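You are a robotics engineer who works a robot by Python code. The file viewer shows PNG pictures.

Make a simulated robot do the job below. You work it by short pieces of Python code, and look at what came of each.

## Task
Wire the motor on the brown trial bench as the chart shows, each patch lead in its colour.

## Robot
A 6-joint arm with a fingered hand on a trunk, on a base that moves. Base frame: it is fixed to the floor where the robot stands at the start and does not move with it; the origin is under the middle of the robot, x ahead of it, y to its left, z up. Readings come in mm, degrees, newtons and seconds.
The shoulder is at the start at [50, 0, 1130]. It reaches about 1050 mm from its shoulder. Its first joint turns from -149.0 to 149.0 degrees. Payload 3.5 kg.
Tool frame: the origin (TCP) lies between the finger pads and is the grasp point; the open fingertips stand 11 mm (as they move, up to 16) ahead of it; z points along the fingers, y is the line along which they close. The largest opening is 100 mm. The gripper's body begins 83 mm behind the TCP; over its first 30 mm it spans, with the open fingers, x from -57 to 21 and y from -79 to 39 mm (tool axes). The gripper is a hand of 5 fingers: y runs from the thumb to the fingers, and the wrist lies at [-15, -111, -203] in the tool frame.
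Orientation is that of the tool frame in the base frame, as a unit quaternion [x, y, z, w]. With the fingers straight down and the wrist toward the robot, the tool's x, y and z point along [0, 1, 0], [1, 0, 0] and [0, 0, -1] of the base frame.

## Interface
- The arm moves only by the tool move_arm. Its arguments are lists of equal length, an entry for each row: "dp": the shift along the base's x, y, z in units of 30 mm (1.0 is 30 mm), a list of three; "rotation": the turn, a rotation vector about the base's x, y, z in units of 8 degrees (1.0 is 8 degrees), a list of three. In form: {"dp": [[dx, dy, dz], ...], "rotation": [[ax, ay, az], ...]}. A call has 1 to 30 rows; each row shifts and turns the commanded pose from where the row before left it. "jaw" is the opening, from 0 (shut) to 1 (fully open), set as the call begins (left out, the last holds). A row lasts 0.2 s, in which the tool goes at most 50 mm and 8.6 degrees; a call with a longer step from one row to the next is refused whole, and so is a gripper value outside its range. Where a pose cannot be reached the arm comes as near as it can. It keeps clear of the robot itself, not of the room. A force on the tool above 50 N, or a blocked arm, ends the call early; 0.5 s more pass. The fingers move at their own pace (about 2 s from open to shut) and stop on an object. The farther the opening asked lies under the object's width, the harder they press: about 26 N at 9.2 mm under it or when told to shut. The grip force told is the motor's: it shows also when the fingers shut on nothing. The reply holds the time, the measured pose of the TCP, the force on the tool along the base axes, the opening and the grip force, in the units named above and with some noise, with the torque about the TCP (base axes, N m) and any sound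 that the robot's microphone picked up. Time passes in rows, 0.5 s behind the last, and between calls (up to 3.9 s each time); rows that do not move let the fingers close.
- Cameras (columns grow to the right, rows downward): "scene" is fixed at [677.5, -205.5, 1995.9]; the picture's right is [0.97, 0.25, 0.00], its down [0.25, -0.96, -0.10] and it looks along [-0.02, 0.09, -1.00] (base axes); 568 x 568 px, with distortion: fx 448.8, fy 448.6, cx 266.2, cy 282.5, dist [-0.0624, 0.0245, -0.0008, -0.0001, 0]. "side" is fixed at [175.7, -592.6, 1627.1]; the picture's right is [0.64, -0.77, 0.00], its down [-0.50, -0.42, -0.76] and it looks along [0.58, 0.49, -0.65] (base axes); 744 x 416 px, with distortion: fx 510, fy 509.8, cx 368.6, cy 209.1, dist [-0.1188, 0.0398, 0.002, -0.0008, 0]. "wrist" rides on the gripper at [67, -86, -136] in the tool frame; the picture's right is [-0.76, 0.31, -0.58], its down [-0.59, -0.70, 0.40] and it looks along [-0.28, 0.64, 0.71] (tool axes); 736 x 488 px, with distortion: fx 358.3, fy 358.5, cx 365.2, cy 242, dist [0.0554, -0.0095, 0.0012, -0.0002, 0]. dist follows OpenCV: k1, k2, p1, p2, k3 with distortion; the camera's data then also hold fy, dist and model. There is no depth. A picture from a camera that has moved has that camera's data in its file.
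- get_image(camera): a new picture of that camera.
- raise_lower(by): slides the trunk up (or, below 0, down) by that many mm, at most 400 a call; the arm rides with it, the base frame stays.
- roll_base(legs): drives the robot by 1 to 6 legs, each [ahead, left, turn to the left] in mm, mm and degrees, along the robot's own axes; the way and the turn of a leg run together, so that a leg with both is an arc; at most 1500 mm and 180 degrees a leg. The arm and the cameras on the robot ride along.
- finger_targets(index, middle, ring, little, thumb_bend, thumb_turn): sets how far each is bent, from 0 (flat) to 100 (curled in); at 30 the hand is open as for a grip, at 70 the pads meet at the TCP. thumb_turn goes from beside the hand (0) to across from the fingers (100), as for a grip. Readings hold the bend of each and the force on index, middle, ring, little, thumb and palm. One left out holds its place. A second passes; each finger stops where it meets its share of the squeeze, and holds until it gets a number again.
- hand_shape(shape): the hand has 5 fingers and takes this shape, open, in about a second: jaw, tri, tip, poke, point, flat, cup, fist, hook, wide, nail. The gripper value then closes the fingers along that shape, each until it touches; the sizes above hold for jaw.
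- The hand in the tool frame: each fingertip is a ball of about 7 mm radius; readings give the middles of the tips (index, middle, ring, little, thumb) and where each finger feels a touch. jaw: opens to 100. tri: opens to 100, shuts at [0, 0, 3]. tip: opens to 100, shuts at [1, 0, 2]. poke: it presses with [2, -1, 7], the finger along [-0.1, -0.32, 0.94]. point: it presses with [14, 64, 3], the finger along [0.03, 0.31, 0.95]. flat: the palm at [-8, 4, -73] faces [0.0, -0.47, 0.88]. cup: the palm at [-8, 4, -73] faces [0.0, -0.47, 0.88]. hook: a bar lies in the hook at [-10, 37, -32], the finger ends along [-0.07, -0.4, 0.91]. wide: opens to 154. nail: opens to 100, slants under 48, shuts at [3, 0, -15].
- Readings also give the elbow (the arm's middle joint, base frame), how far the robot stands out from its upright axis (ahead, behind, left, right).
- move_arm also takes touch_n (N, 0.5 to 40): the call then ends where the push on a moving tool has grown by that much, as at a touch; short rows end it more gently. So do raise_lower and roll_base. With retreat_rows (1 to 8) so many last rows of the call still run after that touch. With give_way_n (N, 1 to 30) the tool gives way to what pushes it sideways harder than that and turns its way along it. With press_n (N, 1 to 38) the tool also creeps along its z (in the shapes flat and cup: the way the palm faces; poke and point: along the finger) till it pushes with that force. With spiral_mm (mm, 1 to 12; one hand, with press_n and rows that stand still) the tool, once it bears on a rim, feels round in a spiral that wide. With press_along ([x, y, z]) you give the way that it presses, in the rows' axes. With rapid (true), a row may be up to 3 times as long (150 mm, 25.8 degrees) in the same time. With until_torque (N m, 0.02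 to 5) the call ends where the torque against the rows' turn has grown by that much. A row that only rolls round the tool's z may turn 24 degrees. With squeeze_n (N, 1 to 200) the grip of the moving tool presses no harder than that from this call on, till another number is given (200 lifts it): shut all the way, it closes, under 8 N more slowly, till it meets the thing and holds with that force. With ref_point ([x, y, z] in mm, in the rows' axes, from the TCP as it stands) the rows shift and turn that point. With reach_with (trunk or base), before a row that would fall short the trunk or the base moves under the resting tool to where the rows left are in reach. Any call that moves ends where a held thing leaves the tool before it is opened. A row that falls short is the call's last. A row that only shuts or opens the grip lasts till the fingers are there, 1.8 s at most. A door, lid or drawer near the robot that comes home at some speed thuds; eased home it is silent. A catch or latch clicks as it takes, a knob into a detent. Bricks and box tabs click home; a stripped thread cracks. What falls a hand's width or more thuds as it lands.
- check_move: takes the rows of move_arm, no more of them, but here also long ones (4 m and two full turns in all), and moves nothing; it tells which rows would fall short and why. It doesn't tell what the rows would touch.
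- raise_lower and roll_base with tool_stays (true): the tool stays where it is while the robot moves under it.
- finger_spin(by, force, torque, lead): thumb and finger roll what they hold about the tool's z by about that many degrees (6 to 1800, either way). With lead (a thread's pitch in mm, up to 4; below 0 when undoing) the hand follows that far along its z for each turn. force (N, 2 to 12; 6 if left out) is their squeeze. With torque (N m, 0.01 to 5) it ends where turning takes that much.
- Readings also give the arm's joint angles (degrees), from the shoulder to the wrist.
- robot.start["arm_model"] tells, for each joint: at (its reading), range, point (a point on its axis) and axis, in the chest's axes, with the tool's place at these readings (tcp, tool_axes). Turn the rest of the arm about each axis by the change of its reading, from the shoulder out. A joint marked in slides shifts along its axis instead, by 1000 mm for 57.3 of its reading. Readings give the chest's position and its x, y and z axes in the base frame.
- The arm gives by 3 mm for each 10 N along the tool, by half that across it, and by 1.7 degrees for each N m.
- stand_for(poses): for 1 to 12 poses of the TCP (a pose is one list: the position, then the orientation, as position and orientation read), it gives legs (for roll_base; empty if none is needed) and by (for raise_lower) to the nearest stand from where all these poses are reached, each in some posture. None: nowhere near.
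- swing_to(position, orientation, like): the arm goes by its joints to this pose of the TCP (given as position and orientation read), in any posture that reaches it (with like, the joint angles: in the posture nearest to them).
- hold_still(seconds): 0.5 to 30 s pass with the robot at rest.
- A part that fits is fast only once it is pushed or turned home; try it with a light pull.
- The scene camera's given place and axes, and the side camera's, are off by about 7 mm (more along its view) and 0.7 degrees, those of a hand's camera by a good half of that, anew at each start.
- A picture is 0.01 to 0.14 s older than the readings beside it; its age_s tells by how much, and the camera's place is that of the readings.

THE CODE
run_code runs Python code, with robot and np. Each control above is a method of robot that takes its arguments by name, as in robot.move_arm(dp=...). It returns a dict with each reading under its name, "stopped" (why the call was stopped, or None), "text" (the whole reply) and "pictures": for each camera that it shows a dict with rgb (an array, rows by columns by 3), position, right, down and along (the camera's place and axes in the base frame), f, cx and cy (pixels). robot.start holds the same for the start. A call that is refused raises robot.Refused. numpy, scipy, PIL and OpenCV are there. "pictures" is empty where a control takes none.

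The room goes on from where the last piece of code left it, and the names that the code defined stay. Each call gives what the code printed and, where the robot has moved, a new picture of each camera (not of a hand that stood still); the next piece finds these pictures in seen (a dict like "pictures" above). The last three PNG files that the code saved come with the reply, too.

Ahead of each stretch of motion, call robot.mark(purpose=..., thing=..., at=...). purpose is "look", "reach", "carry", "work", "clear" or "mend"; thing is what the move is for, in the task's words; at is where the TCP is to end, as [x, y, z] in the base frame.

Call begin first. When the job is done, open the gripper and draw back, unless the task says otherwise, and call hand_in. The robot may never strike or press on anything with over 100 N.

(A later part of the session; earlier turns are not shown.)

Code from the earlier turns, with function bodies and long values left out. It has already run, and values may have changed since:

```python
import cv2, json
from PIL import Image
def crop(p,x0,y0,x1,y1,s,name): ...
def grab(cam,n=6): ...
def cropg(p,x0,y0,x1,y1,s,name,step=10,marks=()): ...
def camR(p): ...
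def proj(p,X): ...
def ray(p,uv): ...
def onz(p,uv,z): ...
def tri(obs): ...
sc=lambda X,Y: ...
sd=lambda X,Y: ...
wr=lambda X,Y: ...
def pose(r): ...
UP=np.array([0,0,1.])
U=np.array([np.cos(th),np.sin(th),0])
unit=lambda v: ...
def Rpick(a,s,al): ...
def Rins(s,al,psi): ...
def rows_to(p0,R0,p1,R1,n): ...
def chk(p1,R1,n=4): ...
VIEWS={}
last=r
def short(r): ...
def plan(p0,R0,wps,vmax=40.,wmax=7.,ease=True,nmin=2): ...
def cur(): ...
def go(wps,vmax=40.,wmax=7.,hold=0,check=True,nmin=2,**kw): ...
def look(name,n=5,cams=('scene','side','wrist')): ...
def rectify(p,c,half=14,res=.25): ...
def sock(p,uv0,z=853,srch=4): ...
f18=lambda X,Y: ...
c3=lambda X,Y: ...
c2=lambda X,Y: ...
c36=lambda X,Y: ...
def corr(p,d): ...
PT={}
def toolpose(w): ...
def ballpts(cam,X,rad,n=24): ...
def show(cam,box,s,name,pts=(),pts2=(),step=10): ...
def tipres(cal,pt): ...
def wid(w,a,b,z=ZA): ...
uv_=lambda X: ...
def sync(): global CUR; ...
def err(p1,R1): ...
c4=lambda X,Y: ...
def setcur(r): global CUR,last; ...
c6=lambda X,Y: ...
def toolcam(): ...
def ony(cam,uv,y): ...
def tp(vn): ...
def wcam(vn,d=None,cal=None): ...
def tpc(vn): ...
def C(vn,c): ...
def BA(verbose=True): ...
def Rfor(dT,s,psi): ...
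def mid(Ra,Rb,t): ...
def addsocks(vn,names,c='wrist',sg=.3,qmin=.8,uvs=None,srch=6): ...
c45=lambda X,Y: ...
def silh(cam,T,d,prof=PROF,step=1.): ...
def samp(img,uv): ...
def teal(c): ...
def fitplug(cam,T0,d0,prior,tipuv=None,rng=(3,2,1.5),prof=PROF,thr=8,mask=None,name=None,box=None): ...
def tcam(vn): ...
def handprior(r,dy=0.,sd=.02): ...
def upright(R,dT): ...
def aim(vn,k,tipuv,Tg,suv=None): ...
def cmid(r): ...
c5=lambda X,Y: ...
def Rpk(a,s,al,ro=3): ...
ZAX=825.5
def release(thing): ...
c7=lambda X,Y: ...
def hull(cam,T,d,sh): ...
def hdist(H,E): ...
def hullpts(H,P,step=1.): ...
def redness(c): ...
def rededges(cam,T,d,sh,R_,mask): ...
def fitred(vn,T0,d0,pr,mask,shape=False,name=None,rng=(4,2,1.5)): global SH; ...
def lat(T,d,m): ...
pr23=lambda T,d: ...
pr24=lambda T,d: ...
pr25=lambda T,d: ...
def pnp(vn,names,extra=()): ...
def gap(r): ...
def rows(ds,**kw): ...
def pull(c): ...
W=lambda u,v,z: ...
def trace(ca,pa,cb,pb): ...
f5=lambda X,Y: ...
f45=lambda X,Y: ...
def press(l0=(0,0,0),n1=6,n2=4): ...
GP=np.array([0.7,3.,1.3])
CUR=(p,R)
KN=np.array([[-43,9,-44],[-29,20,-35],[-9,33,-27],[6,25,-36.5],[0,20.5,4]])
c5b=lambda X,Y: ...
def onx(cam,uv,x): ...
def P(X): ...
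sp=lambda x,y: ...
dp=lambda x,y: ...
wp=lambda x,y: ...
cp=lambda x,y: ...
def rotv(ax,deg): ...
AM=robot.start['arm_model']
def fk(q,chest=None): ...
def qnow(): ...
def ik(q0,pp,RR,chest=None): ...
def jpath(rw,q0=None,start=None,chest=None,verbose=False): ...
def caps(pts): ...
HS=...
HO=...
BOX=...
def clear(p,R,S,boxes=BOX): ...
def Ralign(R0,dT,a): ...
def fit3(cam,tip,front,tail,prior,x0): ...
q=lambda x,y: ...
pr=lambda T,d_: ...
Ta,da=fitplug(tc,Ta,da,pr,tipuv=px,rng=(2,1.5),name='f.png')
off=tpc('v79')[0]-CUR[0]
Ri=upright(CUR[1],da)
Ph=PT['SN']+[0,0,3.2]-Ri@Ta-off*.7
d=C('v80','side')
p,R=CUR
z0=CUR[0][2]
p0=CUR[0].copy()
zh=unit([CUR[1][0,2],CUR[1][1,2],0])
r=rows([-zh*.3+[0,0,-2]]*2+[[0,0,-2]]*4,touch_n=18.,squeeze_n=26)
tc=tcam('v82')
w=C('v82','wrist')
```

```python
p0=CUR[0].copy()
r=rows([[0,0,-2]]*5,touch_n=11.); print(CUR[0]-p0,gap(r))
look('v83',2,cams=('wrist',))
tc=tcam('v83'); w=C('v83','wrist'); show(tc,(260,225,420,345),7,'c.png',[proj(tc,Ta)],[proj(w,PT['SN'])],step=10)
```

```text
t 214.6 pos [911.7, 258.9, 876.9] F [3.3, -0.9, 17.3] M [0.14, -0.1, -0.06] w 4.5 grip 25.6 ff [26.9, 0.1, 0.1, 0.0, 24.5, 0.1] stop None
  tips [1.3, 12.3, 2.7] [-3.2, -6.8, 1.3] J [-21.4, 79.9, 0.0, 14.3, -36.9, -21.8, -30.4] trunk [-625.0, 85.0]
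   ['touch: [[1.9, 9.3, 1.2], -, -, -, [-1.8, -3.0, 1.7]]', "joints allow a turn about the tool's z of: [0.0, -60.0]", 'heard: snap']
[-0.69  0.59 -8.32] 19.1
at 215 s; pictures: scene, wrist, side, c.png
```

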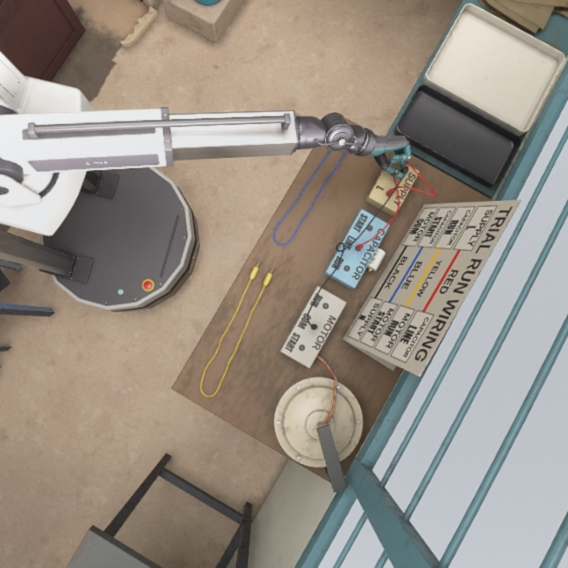

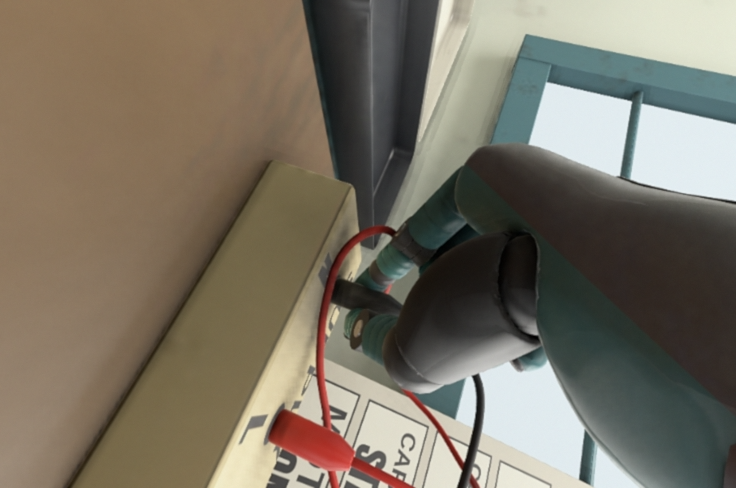

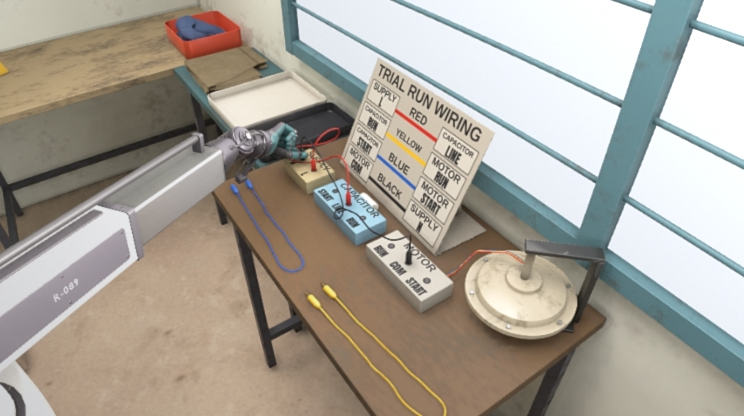

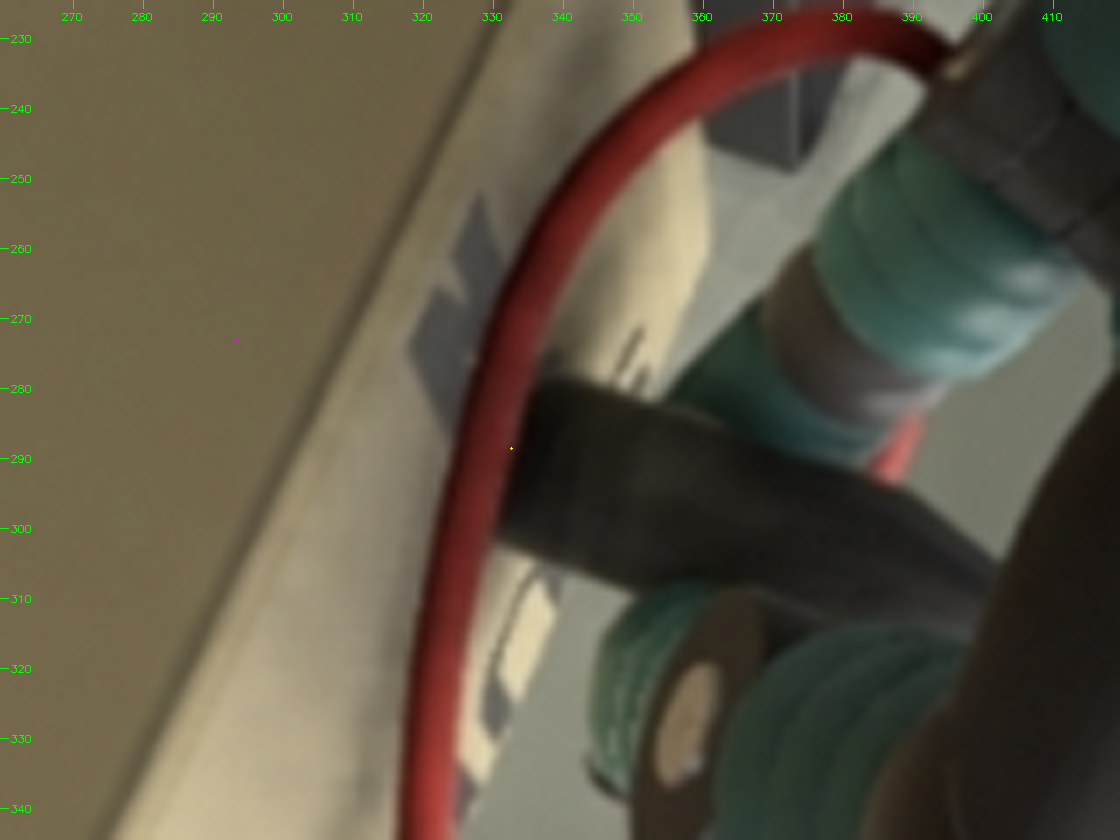

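```python
z0=CUR[0][2]
r=pull(0.66); print(CUR[0][2]-z0,gap(r))
look('v84',2,cams=('wrist',))
tc=tcam('v84'); w=C('v84','wrist'); show(tc,(260,225,420,345),7,'c.png',[proj(tc,Ta)],[proj(w,PT['SN'])],step=10)
```

```text
t 216.1 pos [912.7, 258.1, 879.3] F [-0.1, -0.7, -8.1] M [-0.02, 0.0, 0.03] w 4.3 grip 25.4 ff [24.4, 0.0, 0.0, 0.0, 24.6, 0.0] stop None
  tips [1.3, 12.3, 3.4] [1.7, -7.8, 2.5] J [-21.3, 80.5, 0.0, 14.2, -35.3, -22.7, -32.2] trunk [-625.0, 85.0]
   ['mean force: [-0.69, -1.15, -7.6]', 'touch: [[3.1, 8.8, 0.8], -, -, -, [1.8, -3.1, 1.1]]', "joints allow a turn about the tool's z of: [0.0, -60.0]"]
pulled 13.398000000000001 -> -7.6
3.642859145926991 20.1
at 216 s; pictures: scene, wrist, side, c.png
```

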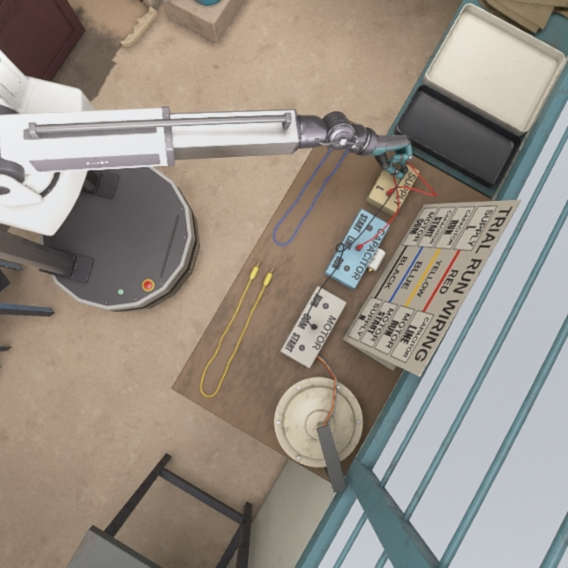

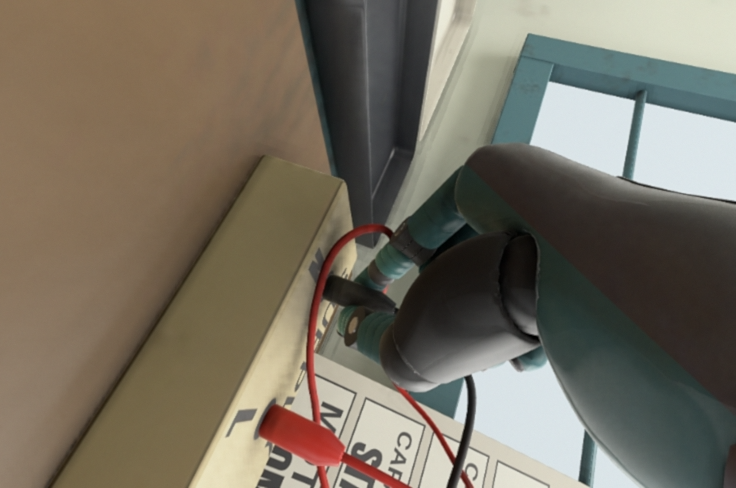

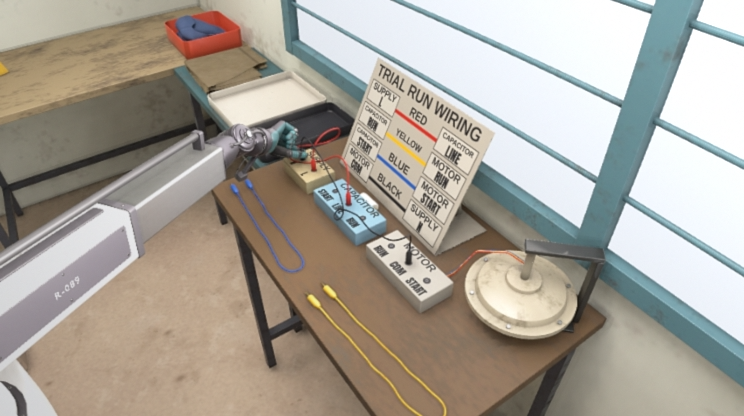

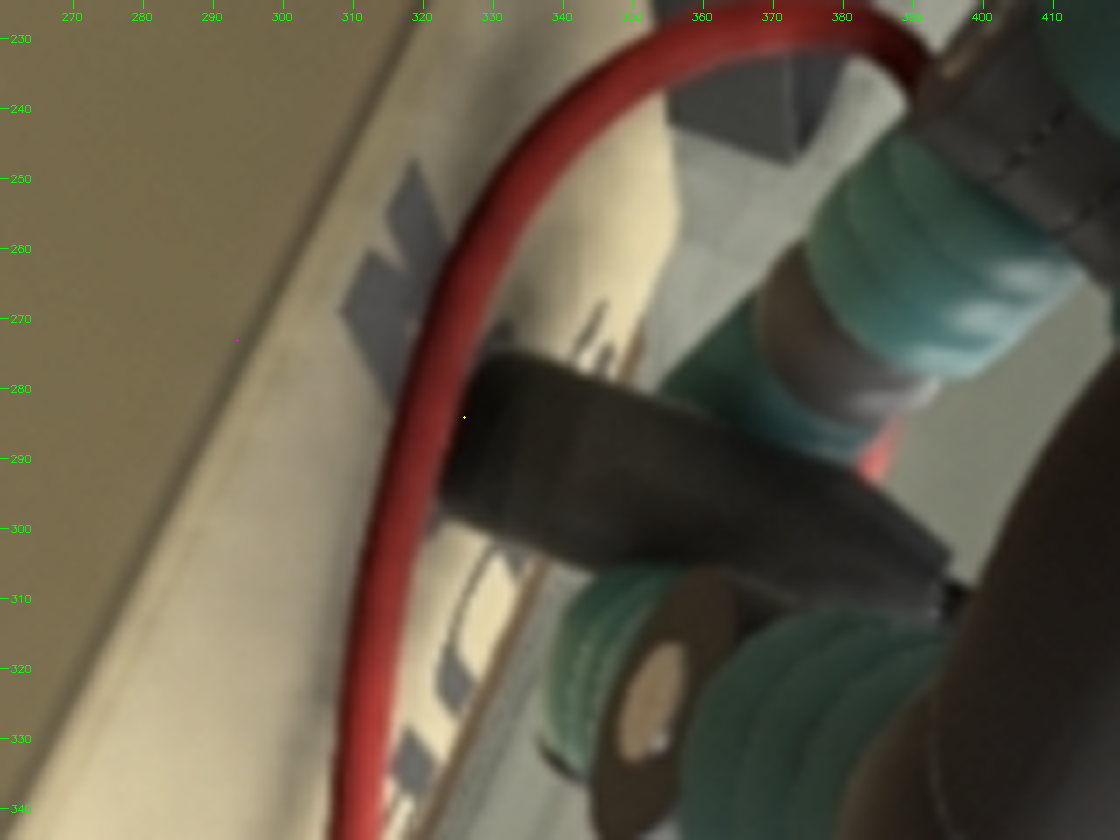

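```python
def release(thing,dz=-3.,back=55,jaw=0.26):
    p,R=CUR; zh=unit([R[0,2],R[1,2],0])
    ks=np.array([4,9,14,16,12])/55*back
    robot.mark(purpose='clear',thing=thing,at=list(p-zh*back+[0,0,back*.35+dz]))
    r=robot.move_arm(dp=[[0,0,dz/60]]*2+[[0,0,0]]*4+[list((-zh*k+UP*k*.35)/30) for k in ks],rotation=[[0,0,0]]*11,jaw=jaw); setcur(r); short(r); return r
r=release('black plug in SUPPLY N',-3.5)
look('v85',8)
w=C('v85','wrist'); show(w,(140,150,460,488),3,'c.png',[],[proj(w,PT['SN'])],step=20)
s=C('v85','scene'); d=C('v85','side')
cropg(s,235,140,435,365,5,'s.png',20); cropg(d,275,105,465,320,5,'d.png',20)
```

```text
t 218.6 pos [867.9, 290.4, 897.7] F [0.0, 0.1, 0.1] M [0.01, -0.01, 0.03] w 25.8 grip 0.0 ff [0.0, 0.0, 0.0, 0.0, 0.0, 0.0] stop None
  tips [-0.2, 19.8, 4.0] [0.0, -21.6, 3.6] J [-25.1, 81.4, 0.0, 12.5, -40.1, -25.8, -26.4] trunk [-625.0, 85.0]
   ["joints allow a turn about the tool's z of: [0.0, -80.0]"]
at 219 s; pictures: scene, wrist, side, c.png, s.png, d.png
```

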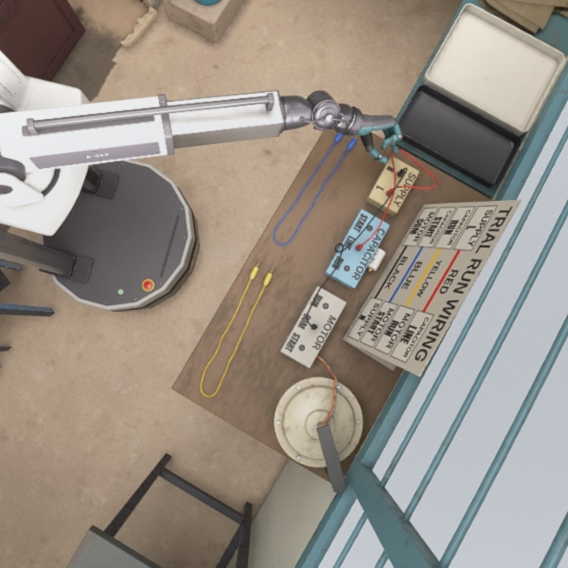

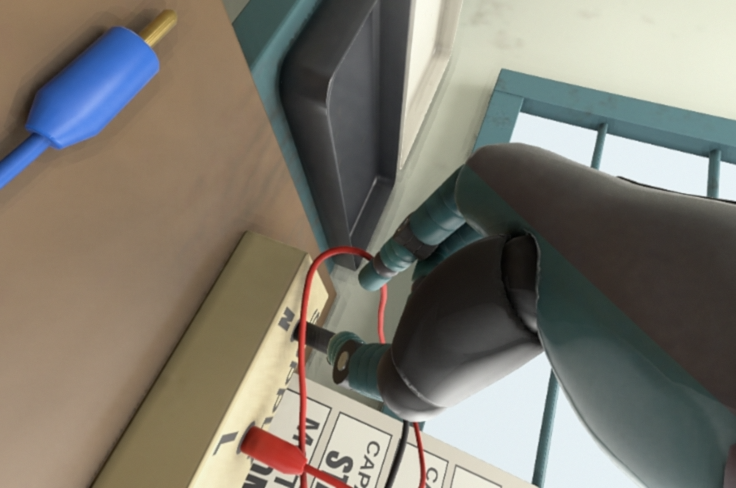

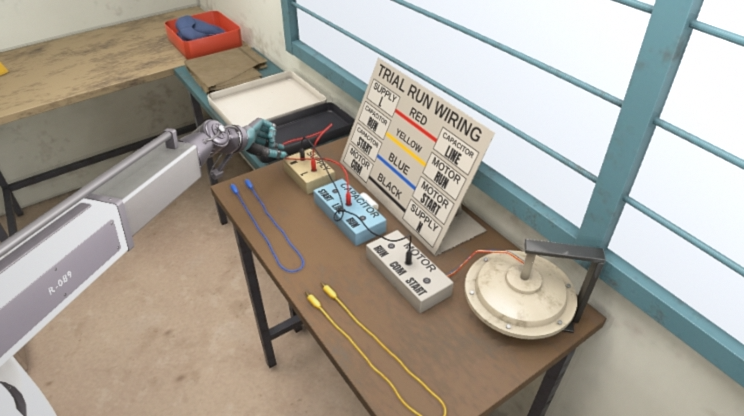

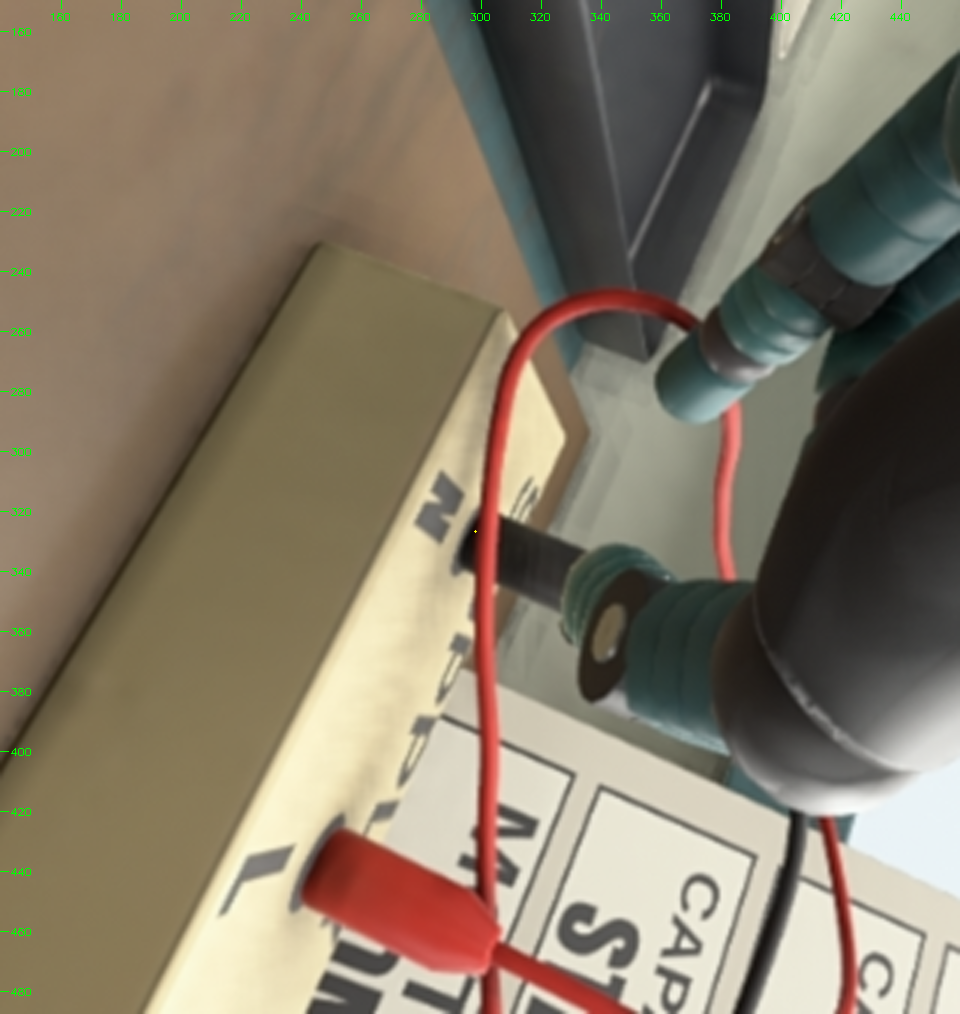

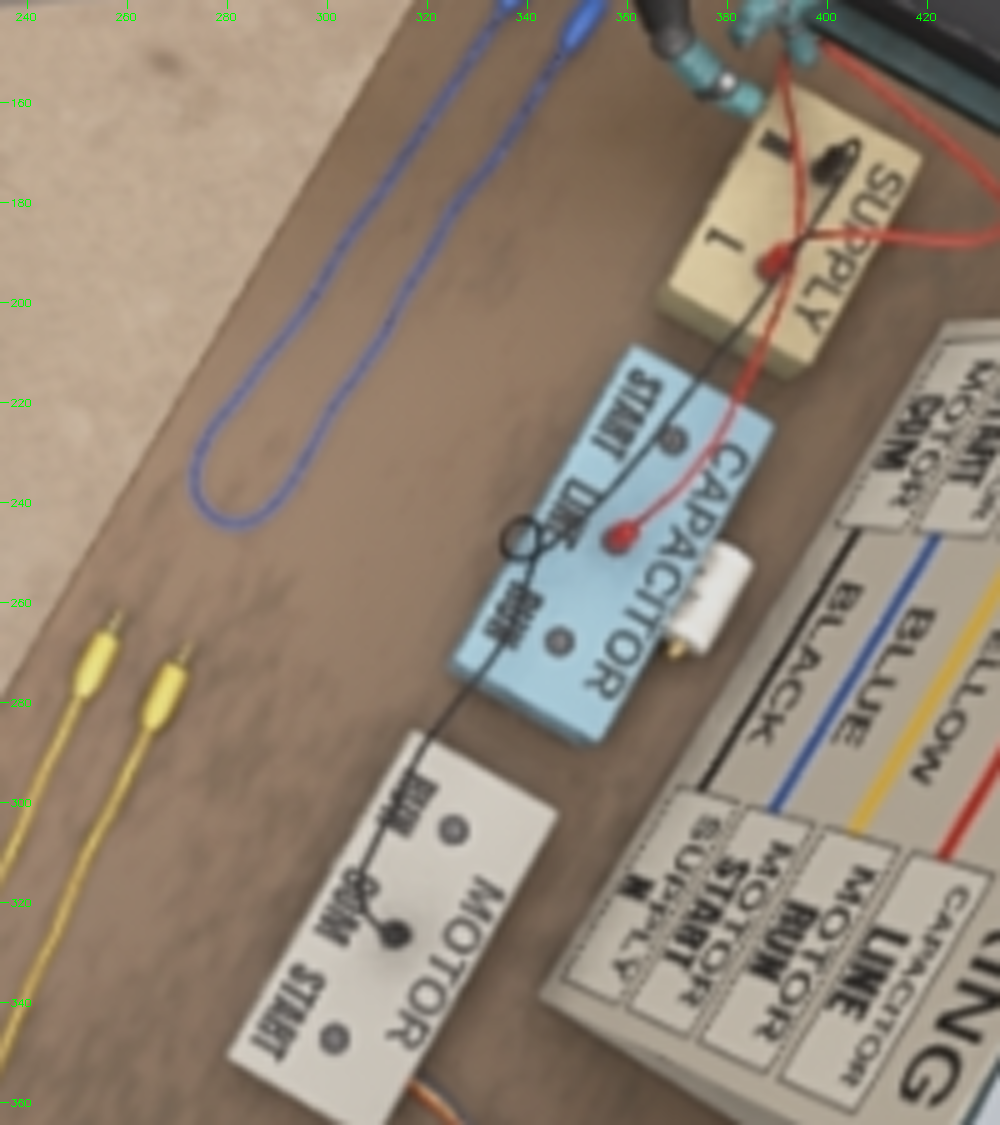

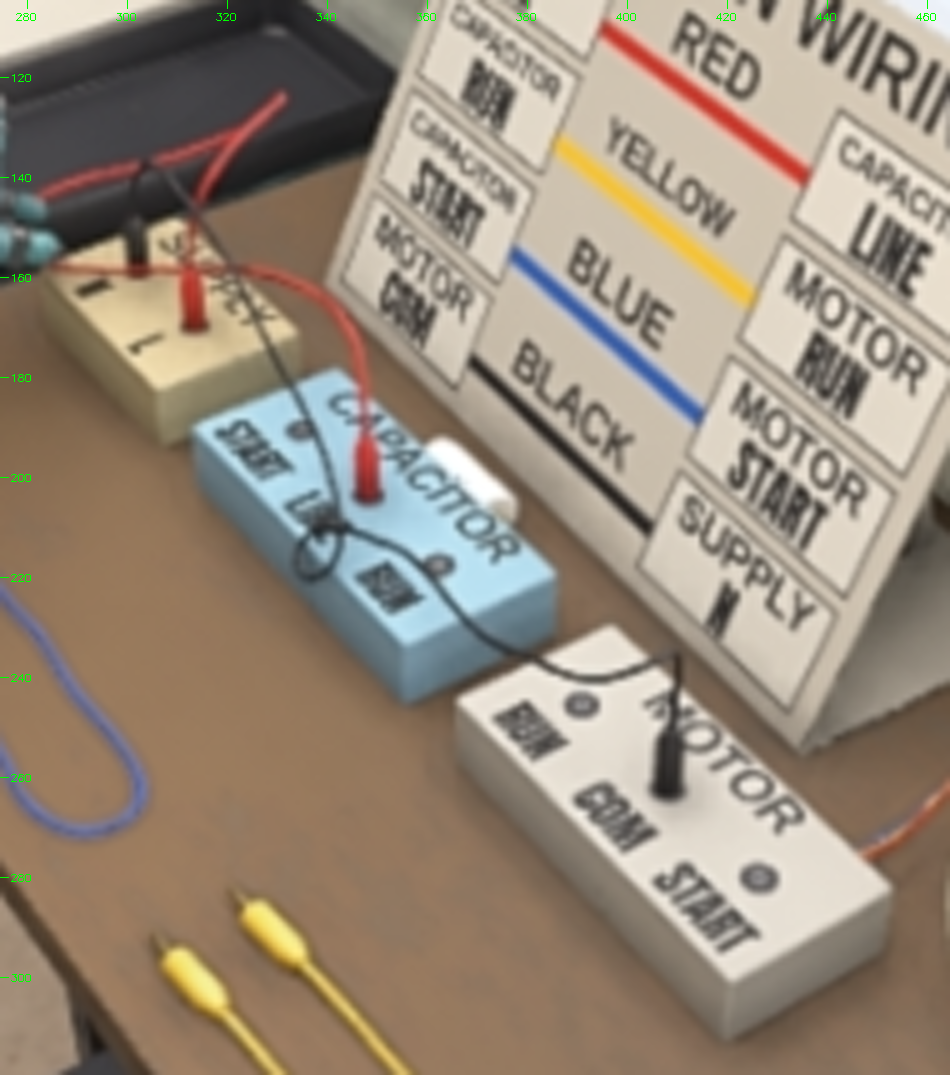

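```python
cropg(s,360,125,450,200,11,'s.png',10); cropg(d,255,110,335,175,12,'d.png',10)
p,R=CUR
print([P(p+R@np.array(k)) for k in ([-0.2,19.8,4],[2.5,22,-11],[6,27,-37],[0,-21.6,3.6])],[proj(s,p+R@np.array(k)).round(1) for k in ([-0.2,19.8,4],[2.5,22,-11],[6,27,-37])])
q=lambda x,y:np.array([140+x/3-.5,150+y/3-.5]); q2=lambda x,y:np.array([235+x/5-.5,140+y/5-.5])
trace(w,[q(488,700),q(485,600),q(492,480),q(505,390),q(545,320)],s,[q2(797,260),q2(802,200),q2(795,130),q2(785,70),q2(783,40),q2(790,20)])
trace(w,[q(610,297),q(680,318),q(732,420),q(722,500),q(728,570)],s,[q2(790,20),q2(810,35),q2(840,58),q2(900,100),q2(960,150),q2(1000,205)])
```

```text
[array([769.1, 527.2, 894.7]), array([756.4, 534.1, 900.2]), array([735.5, 547. , 910.8]), array([755.7, 488.1, 897.4])] [array([395.2, 150.6]), array([392.7, 145.1]), array([388.9, 135.2])]
[805.52 467.58] 877 0.0
[798.05 482.75] 870 0.2
[787.38 501.82] 865 0.2
[777.95 515.98] 862 0.2
[767.13 527.72] 866 0.2
[801.75 548.02] 867 0.2
[779.83 541.01] 886 0.2
[797.66 531.2 ] 901 0.2
[841.06 524.49] 901 0.0
[866.67 514.19] 907 0.2
at 219 s; pictures: s.png, d.png
```

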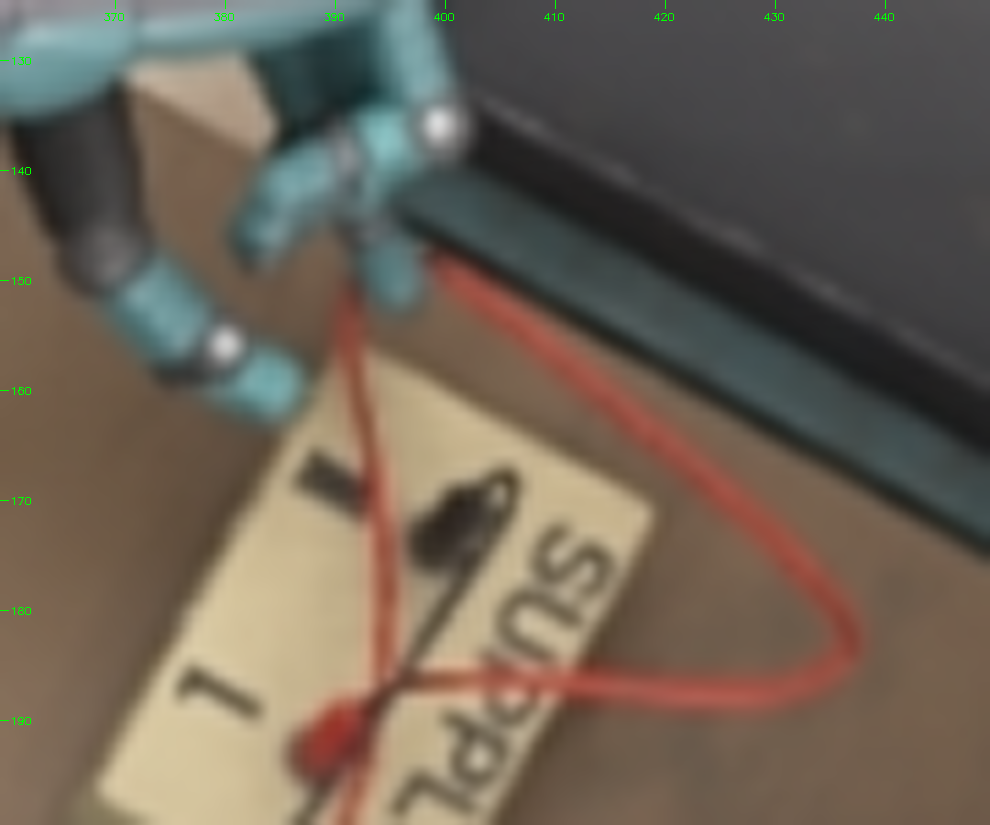

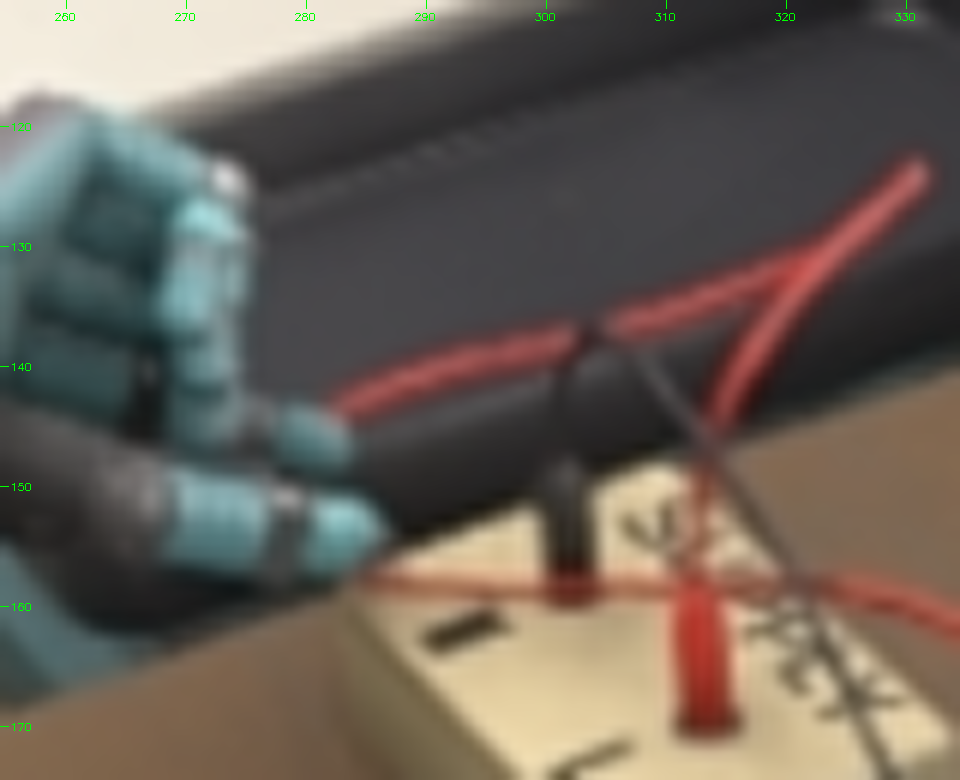

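```python
q2=lambda x,y:np.array([235+x/5-.5,140+y/5-.5]); q3=lambda x,y:np.array([275+x/5-.5,105+y/5-.5])
for nm,a_,b_ in (('y1',(117,612),(80,698)),('y2',(188,643),(153,730))):
    print(nm,P(onz(s,q2(*a_),ZAX)),P(onz(s,q2(*b_),ZAX)))
print('black lead')
trace(s,[q2(370,915),q2(362,880),q2(385,820),q2(420,750),q2(470,690),q2(510,630),q2(530,580)],d,[q3(678,700),q3(678,660),q3(650,662),q3(600,680),q3(550,670),q3(490,635),q3(450,600),q3(410,555),q3(345,525)])
trace(s,[q2(580,520),q2(630,470),q2(680,415),q2(730,350),q2(780,280),q2(830,200)],d,[q3(337,520),q3(328,460),q3(305,400),q3(270,340),q3(230,265),q3(190,200),q3(150,160)])
ch0=np.array(last['chest position'])
dN=np.array([np.cos(np.radians(27)),0,np.sin(np.radians(27))]); NP=np.array([3.8,-1.3,-13.3]); TN=NP+33*dN
Y={'y2':(np.array([655.3,-54.8,ZAX]),unit([.19,.98,0])),'y1':(np.array([614.5,-49.8,ZAX]),unit([.18,.98,0])),'b2':(np.array([784.3,354.2,ZAX]),unit([.23,.97,0])),'b1':(np.array([747,366.8,ZAX]),unit([.23,.97,0]))}
for dz in (0,85):
    ch=ch0+[0,0,dz]
    for nm,k,psis in (('y2','MR',(35,45,55,90)),('y1','CR',(80,90,100)),('b2','CS',(50,60,70)),('b1','MS',(80,90,100))):
        t_,a_=Y[nm]; Rg=Rpk(a_,1,27,2); Tg=t_-33*a_+[0,0,2]-Rg@NP
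        q=ik(np.array([10,75,3,30,-40,0.]),Tg,Rg,ch); print(dz,nm,q.round(1))
        for psi in psis:
            Ri=Rfor(dN,1,psi); Ph=PT[k]+[0,0,40]-Ri@TN
            rw=plan(Tg,Rg,[(Tg+[0,0,30],Rg),((Tg+Ph)/2+[0,0,60],mid(Rg,Ri,.6)),(Ph,Ri),(Ph-[0,0,60],Ri)],30,7)
            print('   ',k,psi,end=' '); jpath(rw,q,(Tg,Rg),ch)
```

```text
y1 [604.4 114.1 825.5] [610.4  65.4 825.5]
y2 [644.7 118.5 825.5] [651.7  69.9 825.5]
black lead
[787.78  36.65] 943 0.2
[777.32  49.65] 931 0.2
[773.58  81.01] 917 0.0
[772.17 119.73] 907 0.0
[779.61 159.53] 894 0.0
[782.71 195.86] 890 0.2
[779.53 224.38] 882 0.0
[786.45 263.46] 882 0.0
[794.46 293.41] 899 0.0
[802.45 329.31] 902 0.0
[807.38 367.06] 912 0.0
[810.61 404.99] 927 0.1
[811.97 448.11] 937 0.0
0 y2 [ 19.3  74.8   2.5  37.8 -46.2 -18.5]
    MR 35 rows 18 min|J6| 29.1 max step [1.9 3.1 0.9 9.  2.  5.6] slide 1.6 7.9 end [  0.  76.   8. -72. -29.   8.]
    MR 45 rows 18 min|J6| 17.3 max step [1.7 3.2 0.8 9.1 3.1 8.2] slide 1.5 7.0 end [  3.  75.   7. -66. -17.  -2.]
    MR 55 rows 19 min|J6| 7.1 max step [1.4 3.2 0.7 6.  3.8 6.1] slide 1.4 6.5 end [  7.  75.   7. -28.  -7. -43.]
    MR 90 rows 21 min|J6| 38.1 max step [0.5 3.1 0.8 3.5 1.4 9.8] slide 1.3 8.0 end [  18.   76.    8.   74.  -41. -161.]
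0 y1 [ 20.5  73.6   0.4  39.3 -46.4 -21.3]
    CR 80 rows 21 min|J6| 19.3 max step [ 1.5  3.1  1.1  7.   2.4 12.3] slide -0.7 7.7 end [   4.   76.    8.   67.  -19. -146.]
    CR 90 rows 21 min|J6| 31.2 max step [1.2 3.1 1.1 4.5 1.7 9.9] slide -0.7 8.4 end [   7.   76.    8.   72.  -31. -155.]
    CR 100 rows 22 min|J6| 39.4 max step [0.9 3.  1.1 3.  1.7 8.9] slide -0.7 9.4 end [  10.   76.    9.   74.  -43. -161.]
0 b2 [-22.3  78.1  10.6  -4.1 -35.3  47.7]
    CS 50 rows 19 min|J6| 30.1 max step [1.6 2.8 0.3 5.5 2.9 4.9] slide 10.3 11.3 end [-15.  77.  11. -70. -30.   6.]
    CS 60 rows 19 min|J6| 18.6 max step [1.8 2.9 0.3 6.5 3.6 7. ] slide 9.8 10.6 end [-13.  77.  10. -63. -19.  -5.]
    CS 70 rows 20 min|J6| 8.9 max step [2.  3.  0.4 5.6 3.5 9.3] slide 9.2 10.6 end [-10.  76.  10. -31.  -9. -41.]
0 b1 [-24.7  77.5   8.9  -7.  -34.9  51.8]
    MS 80 rows 24 min|J6| 26.3 max step [ 4.1  3.2  0.7  9.   2.6 14.6] slide 3.5 8.9 end [  26.   76.    8.   74.  -40. -160.]
    MS 90 rows 24 min|J6| 27.5 max step [ 4.2  3.1  0.8  8.7  3.7 16. ] slide 3.5 9.0 end [  29.   76.    9.   74.  -51. -164.]
    MS 100 rows 25 min|J6| 27.9 max step [ 4.1  2.9  1.   9.3  4.4 16.7] slide 3.6 10.5 end [  31.   77.   10.   73.  -63. -167.]
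85 y2 [ 19.3  66.3   4.2  43.8 -39.8 -26.7]
    MR 35 rows 18 min|J6| 27.6 max step [ 1.9  2.9  1.  10.4  1.4  6. ] slide 2.5 9.5 end [  0.  68.   9. -85. -28.  24.]
    MR 45 rows 18 min|J6| 15.7 max step [ 1.7  3.   0.9 13.7  2.5 10.6] slide 2.4 8.6 end [  3.  68.   9. -91. -16.  24.]
    MR 55 rows 19 min|J6| 3.4 max step [ 1.4  3.   0.8 38.6  3.5 38.7] slide 2.3 8.1 end [   7.   67.    8. -111.   -4.   40.]
    MR 90 rows 21 min|J6| 33.1 max step [ 0.5  2.9  0.9  3.8  1.8 10.1] slide 2.4 9.6 end [  18.   68.   10.   82.  -39. -172.]
85 y1 [ 20.5  64.5   2.1  45.9 -39.7 -30.3]
    CR 80 rows 21 min|J6| 17.7 max step [ 1.5  2.9  1.1  8.7  2.1 13.4] slide 0.3 9.3 end [   4.   68.    9.   88.  -18. -168.]
    CR 90 rows 21 min|J6| 27.2 max step [1.2 2.9 1.1 4.9 1.5 9.7] slide 0.4 9.9 end [   7.   69.   10.   84.  -30. -169.]
    CR 100 rows 22 min|J6| 34.7 max step [0.9 2.8 1.2 3.1 1.9 9. ] slide 0.4 10.8 end [  10.   69.   11.   81.  -42. -171.]
85 b2 [-22.3  71.1  11.9  -5.  -28.3  48.7]
    CS 50 rows 19 min|J6| 28.3 max step [1.6 2.7 0.6 6.8 2.9 5.3] slide 11.3 12.7 end [-15.  70.  13. -82. -28.  20.]
    CS 60 rows 19 min|J6| 16.6 max step [1.8 2.8 0.6 8.6 3.2 9. ] slide 10.7 11.9 end [-13.  70.  12. -84. -17.  17.]
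    CS 70 rows 20 min|J6| 4.6 max step [ 2.   2.8  0.6 21.8  3.6 21.9] slide 10.0 11.9 end [-10.  69.  11. -82.  -5.  11.]
85 b1 [-24.7  70.3  10.3  -8.6 -27.8  53.7]
    MS 80 rows 24 min|J6| 18.3 max step [ 4.1  3.   0.7 12.   3.3 17.9] slide 4.3 10.3 end [  26.   68.    9.   83.  -38. -172.]
    MS 90 rows 24 min|J6| 19.7 max step [ 4.2  2.9  0.8 11.9  4.2 19.8] slide 4.3 10.4 end [  29.   69.   10.   80.  -50. -173.]
    MS 100 rows 25 min|J6| 20.0 max step [ 4.1  2.8  1.  12.3  4.8 20. ] slide 4.5 11.9 end [  31.   70.   12.   76.  -61. -175.]
at 219 s; pictures: none, as the robot has not moved
```

```python
import inspect
print(BOX); print(HS.shape,HO.shape); print(GP,KN)
look('v86')
for c in ['scene','side','wrist']:
    Image.fromarray(cv2.resize(VIEWS['v86'][c]['rgb'],None,fx=2,fy=2,interpolation=cv2.INTER_CUBIC)).save(c+'_big.png')
```

```text
[((767, 400, 819), (848, 528, 859.5)), ((767, 177, 819), (852, 363.6, 859.5)), ((767, -55, 819), (852, 131, 859.5)), ((803.5, 428, 859), (816.3, 441, 895)), ((803.5, 263, 859), (816.3, 276, 895)), ((803.5, 32.5, 859), (816.3, 45.5, 895)), ((500, -300, 700), (1000, 580, 819.5))]
(60, 4) (60, 4)
[0.7 3.  1.3] [[-43.    9.  -44. ]
 [-29.   20.  -35. ]
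 [ -9.   33.  -27. ]
 [  6.   25.  -36.5]
 [  0.   20.5   4. ]]
at 219 s; pictures: scene_big.png, side_big.png, wrist_big.png
```

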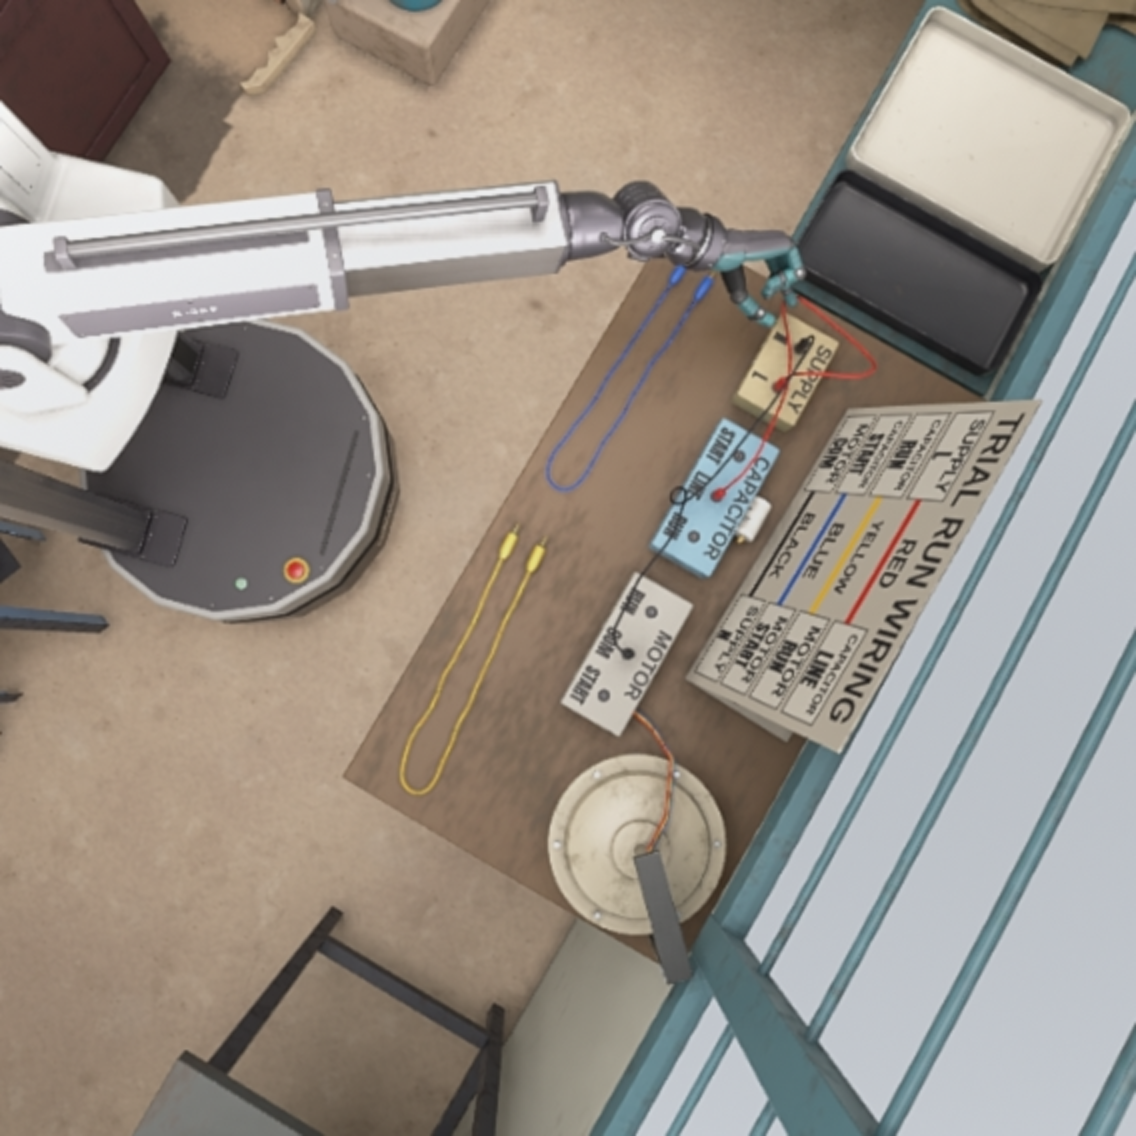

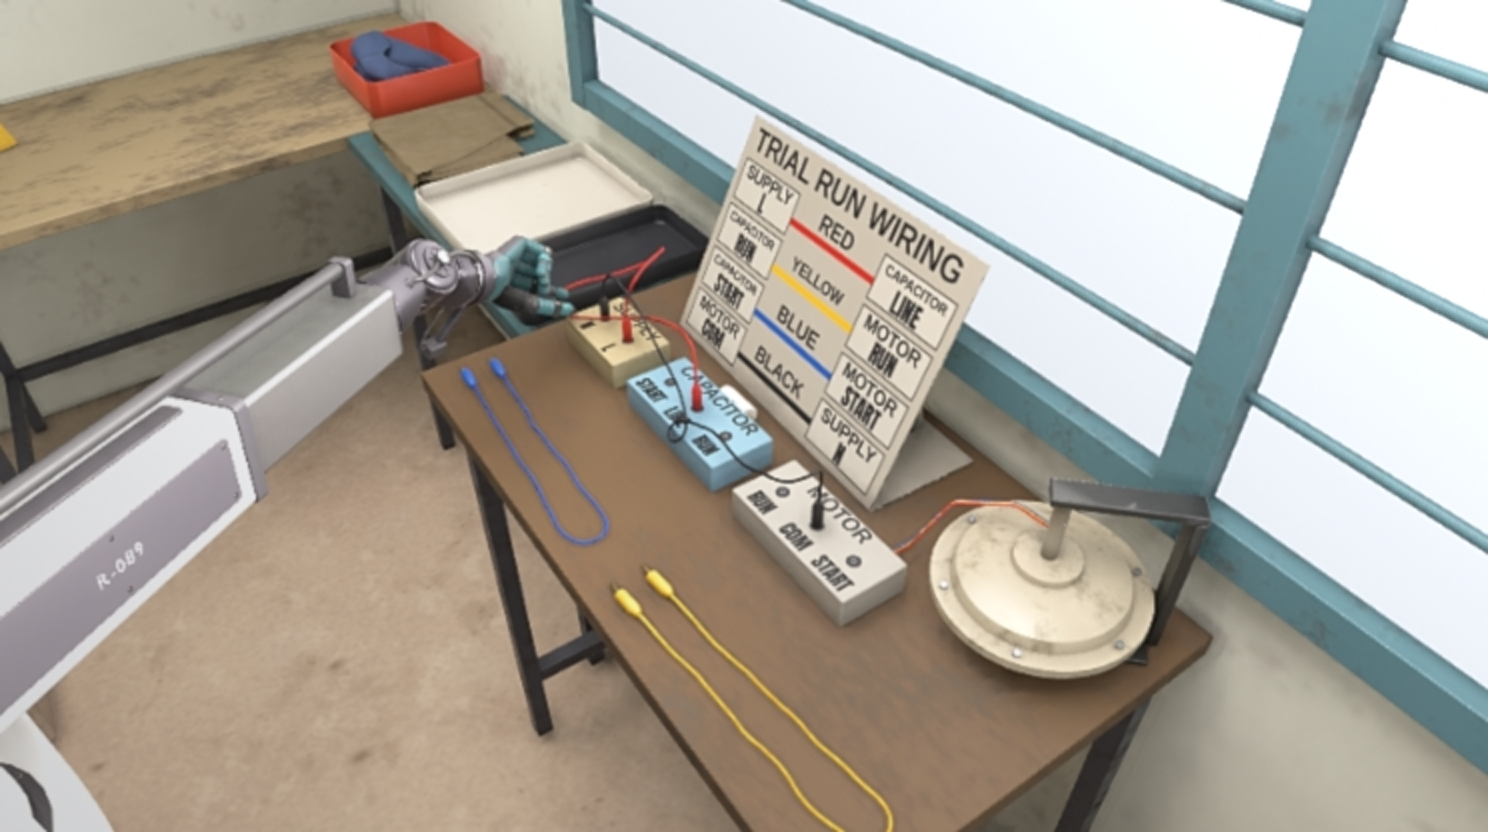

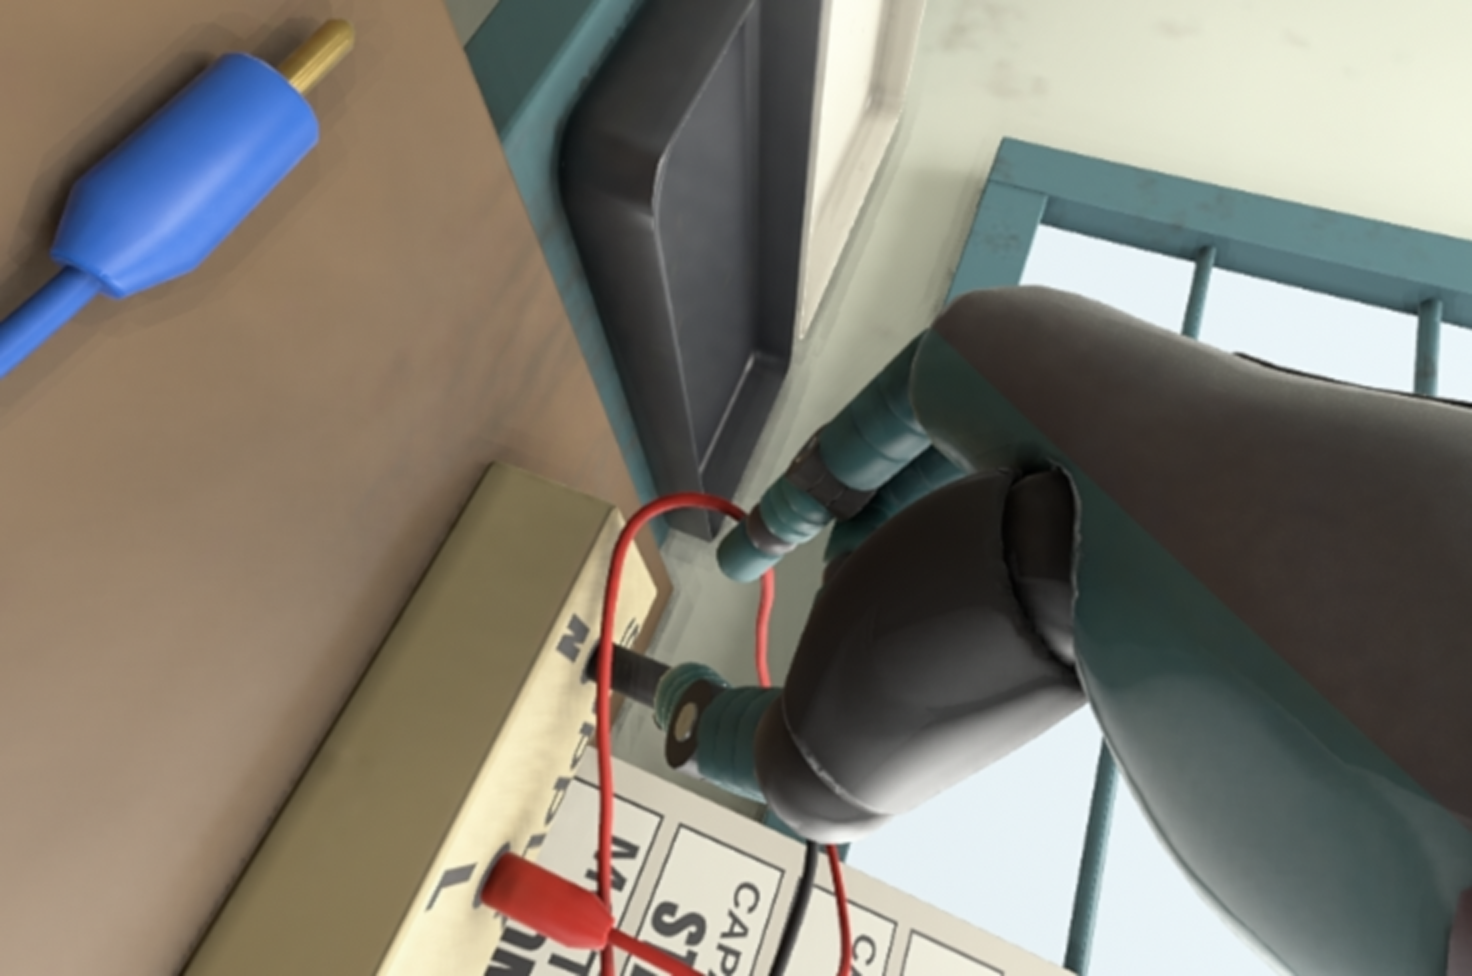

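```python
AL=25
dN=np.array([np.cos(np.radians(AL)),0,np.sin(np.radians(AL))]); NP=np.array([3.8,-1.3,-13.3]); TN=NP+33*dN
tipy,diry=Y['y2']; diry=unit(diry)
Rg=Rpk(diry,1,AL,2); pg=tipy-Rg@TN
print(pg,P(pg),Rg)
p0,R0=CUR
pa=p0+np.array([0,0,65])-U*25
rw=plan(p0,R0,[(p0+[0,0,30],R0),(pa,R0)],30); Q=jpath(rw)
ph=pg+[0,0,45]
pm=W(690,260,960)
for via in ([(pm,mid(R0,Rg,.55)),(pg+[0,0,85],Rg),(ph,Rg)],):
    rw2=plan(pa,R0,via); Q2=jpath(rw2,Q[-1],(pa,R0),verbose=True)
    print(robot.check_move(dp=rw['dp']+rw2['dp'],rotation=rw['rotation']+rw2['rotation'])['text'])
Q3=jpath(plan(ph,Rg,[(pg,Rg)]),Q2[-1],(ph,Rg))
print(AM['range'])
```

```text
[650.24 -85.22 811.8 ] [649.5  90.5 811.8] [[ 0.19  0.98  0.05]
 [ 0.89 -0.19  0.42]
 [ 0.42 -0.03 -0.91]]
rows 4 min|J6| 25.8 max step [0.7 1.9 0.7 2.2 1.7 2.4] slide 11.0 12.5 end [-27.  87.  11. -36. -31. -31.]
[[-27.  87.  11. -36. -31. -31.]
 [-26.  87.  10. -34. -31. -29.]
 [-24.  88.   9. -31. -32. -27.]
 [-22.  88.   8. -27. -33. -26.]
 [-19.  89.   7. -22. -35. -24.]
 [-17.  89.   6. -18. -36. -23.]
 [-14.  90.   6. -13. -37. -22.]
 [-12.  90.   5.  -9. -39. -20.]
 [ -9.  91.   4.  -4. -40. -19.]
 [ -6.  91.   4.   0. -42. -18.]
 [ -3.  91.   3.   5. -44. -17.]
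 [  1.  91.   2.  10. -46. -17.]
 [  5.  91.   2.  15. -47. -17.]
 [  9.  90.   1.  19. -49. -17.]
 [ 13.  89.   1.  23. -51. -16.]
 [ 16.  87.   1.  27. -52. -15.]
 [ 18.  85.   1.  30. -53. -12.]
 [ 19.  82.   2.  32. -52. -12.]
 [ 19.  80.   2.  33. -50. -14.]]
rows 18 min|J6| 30.9 max step [4.1 2.9 1.1 4.9 2.1 2.4] slide 1.3 11.0 end [ 19.  80.   2.  33. -50. -14.]
every row is in reach
fingertips at the last pose, as now bent (base frame): [[670.0, -87.0, 853.0], [635.0, -104.0, 883.0], [628.0, -120.0, 884.0], [626.0, -131.0, 888.0], [630.0, -79.0, 855.0]]
rows 2 min|J6| 45.5 max step [0.  2.5 0.3 1.3 2.  1.9] slide 1.9 2.5 end [ 19.  75.   2.  35. -45. -17.]
[[-147.0, 147.0], [38.0, 138.0], [0.0, 0.0], [0.0, 19.0], [-164.0, 164.0], [-115.0, 115.0], [-172.0, 172.0]]
at 219 s; pictures: scene, wrist, side
```

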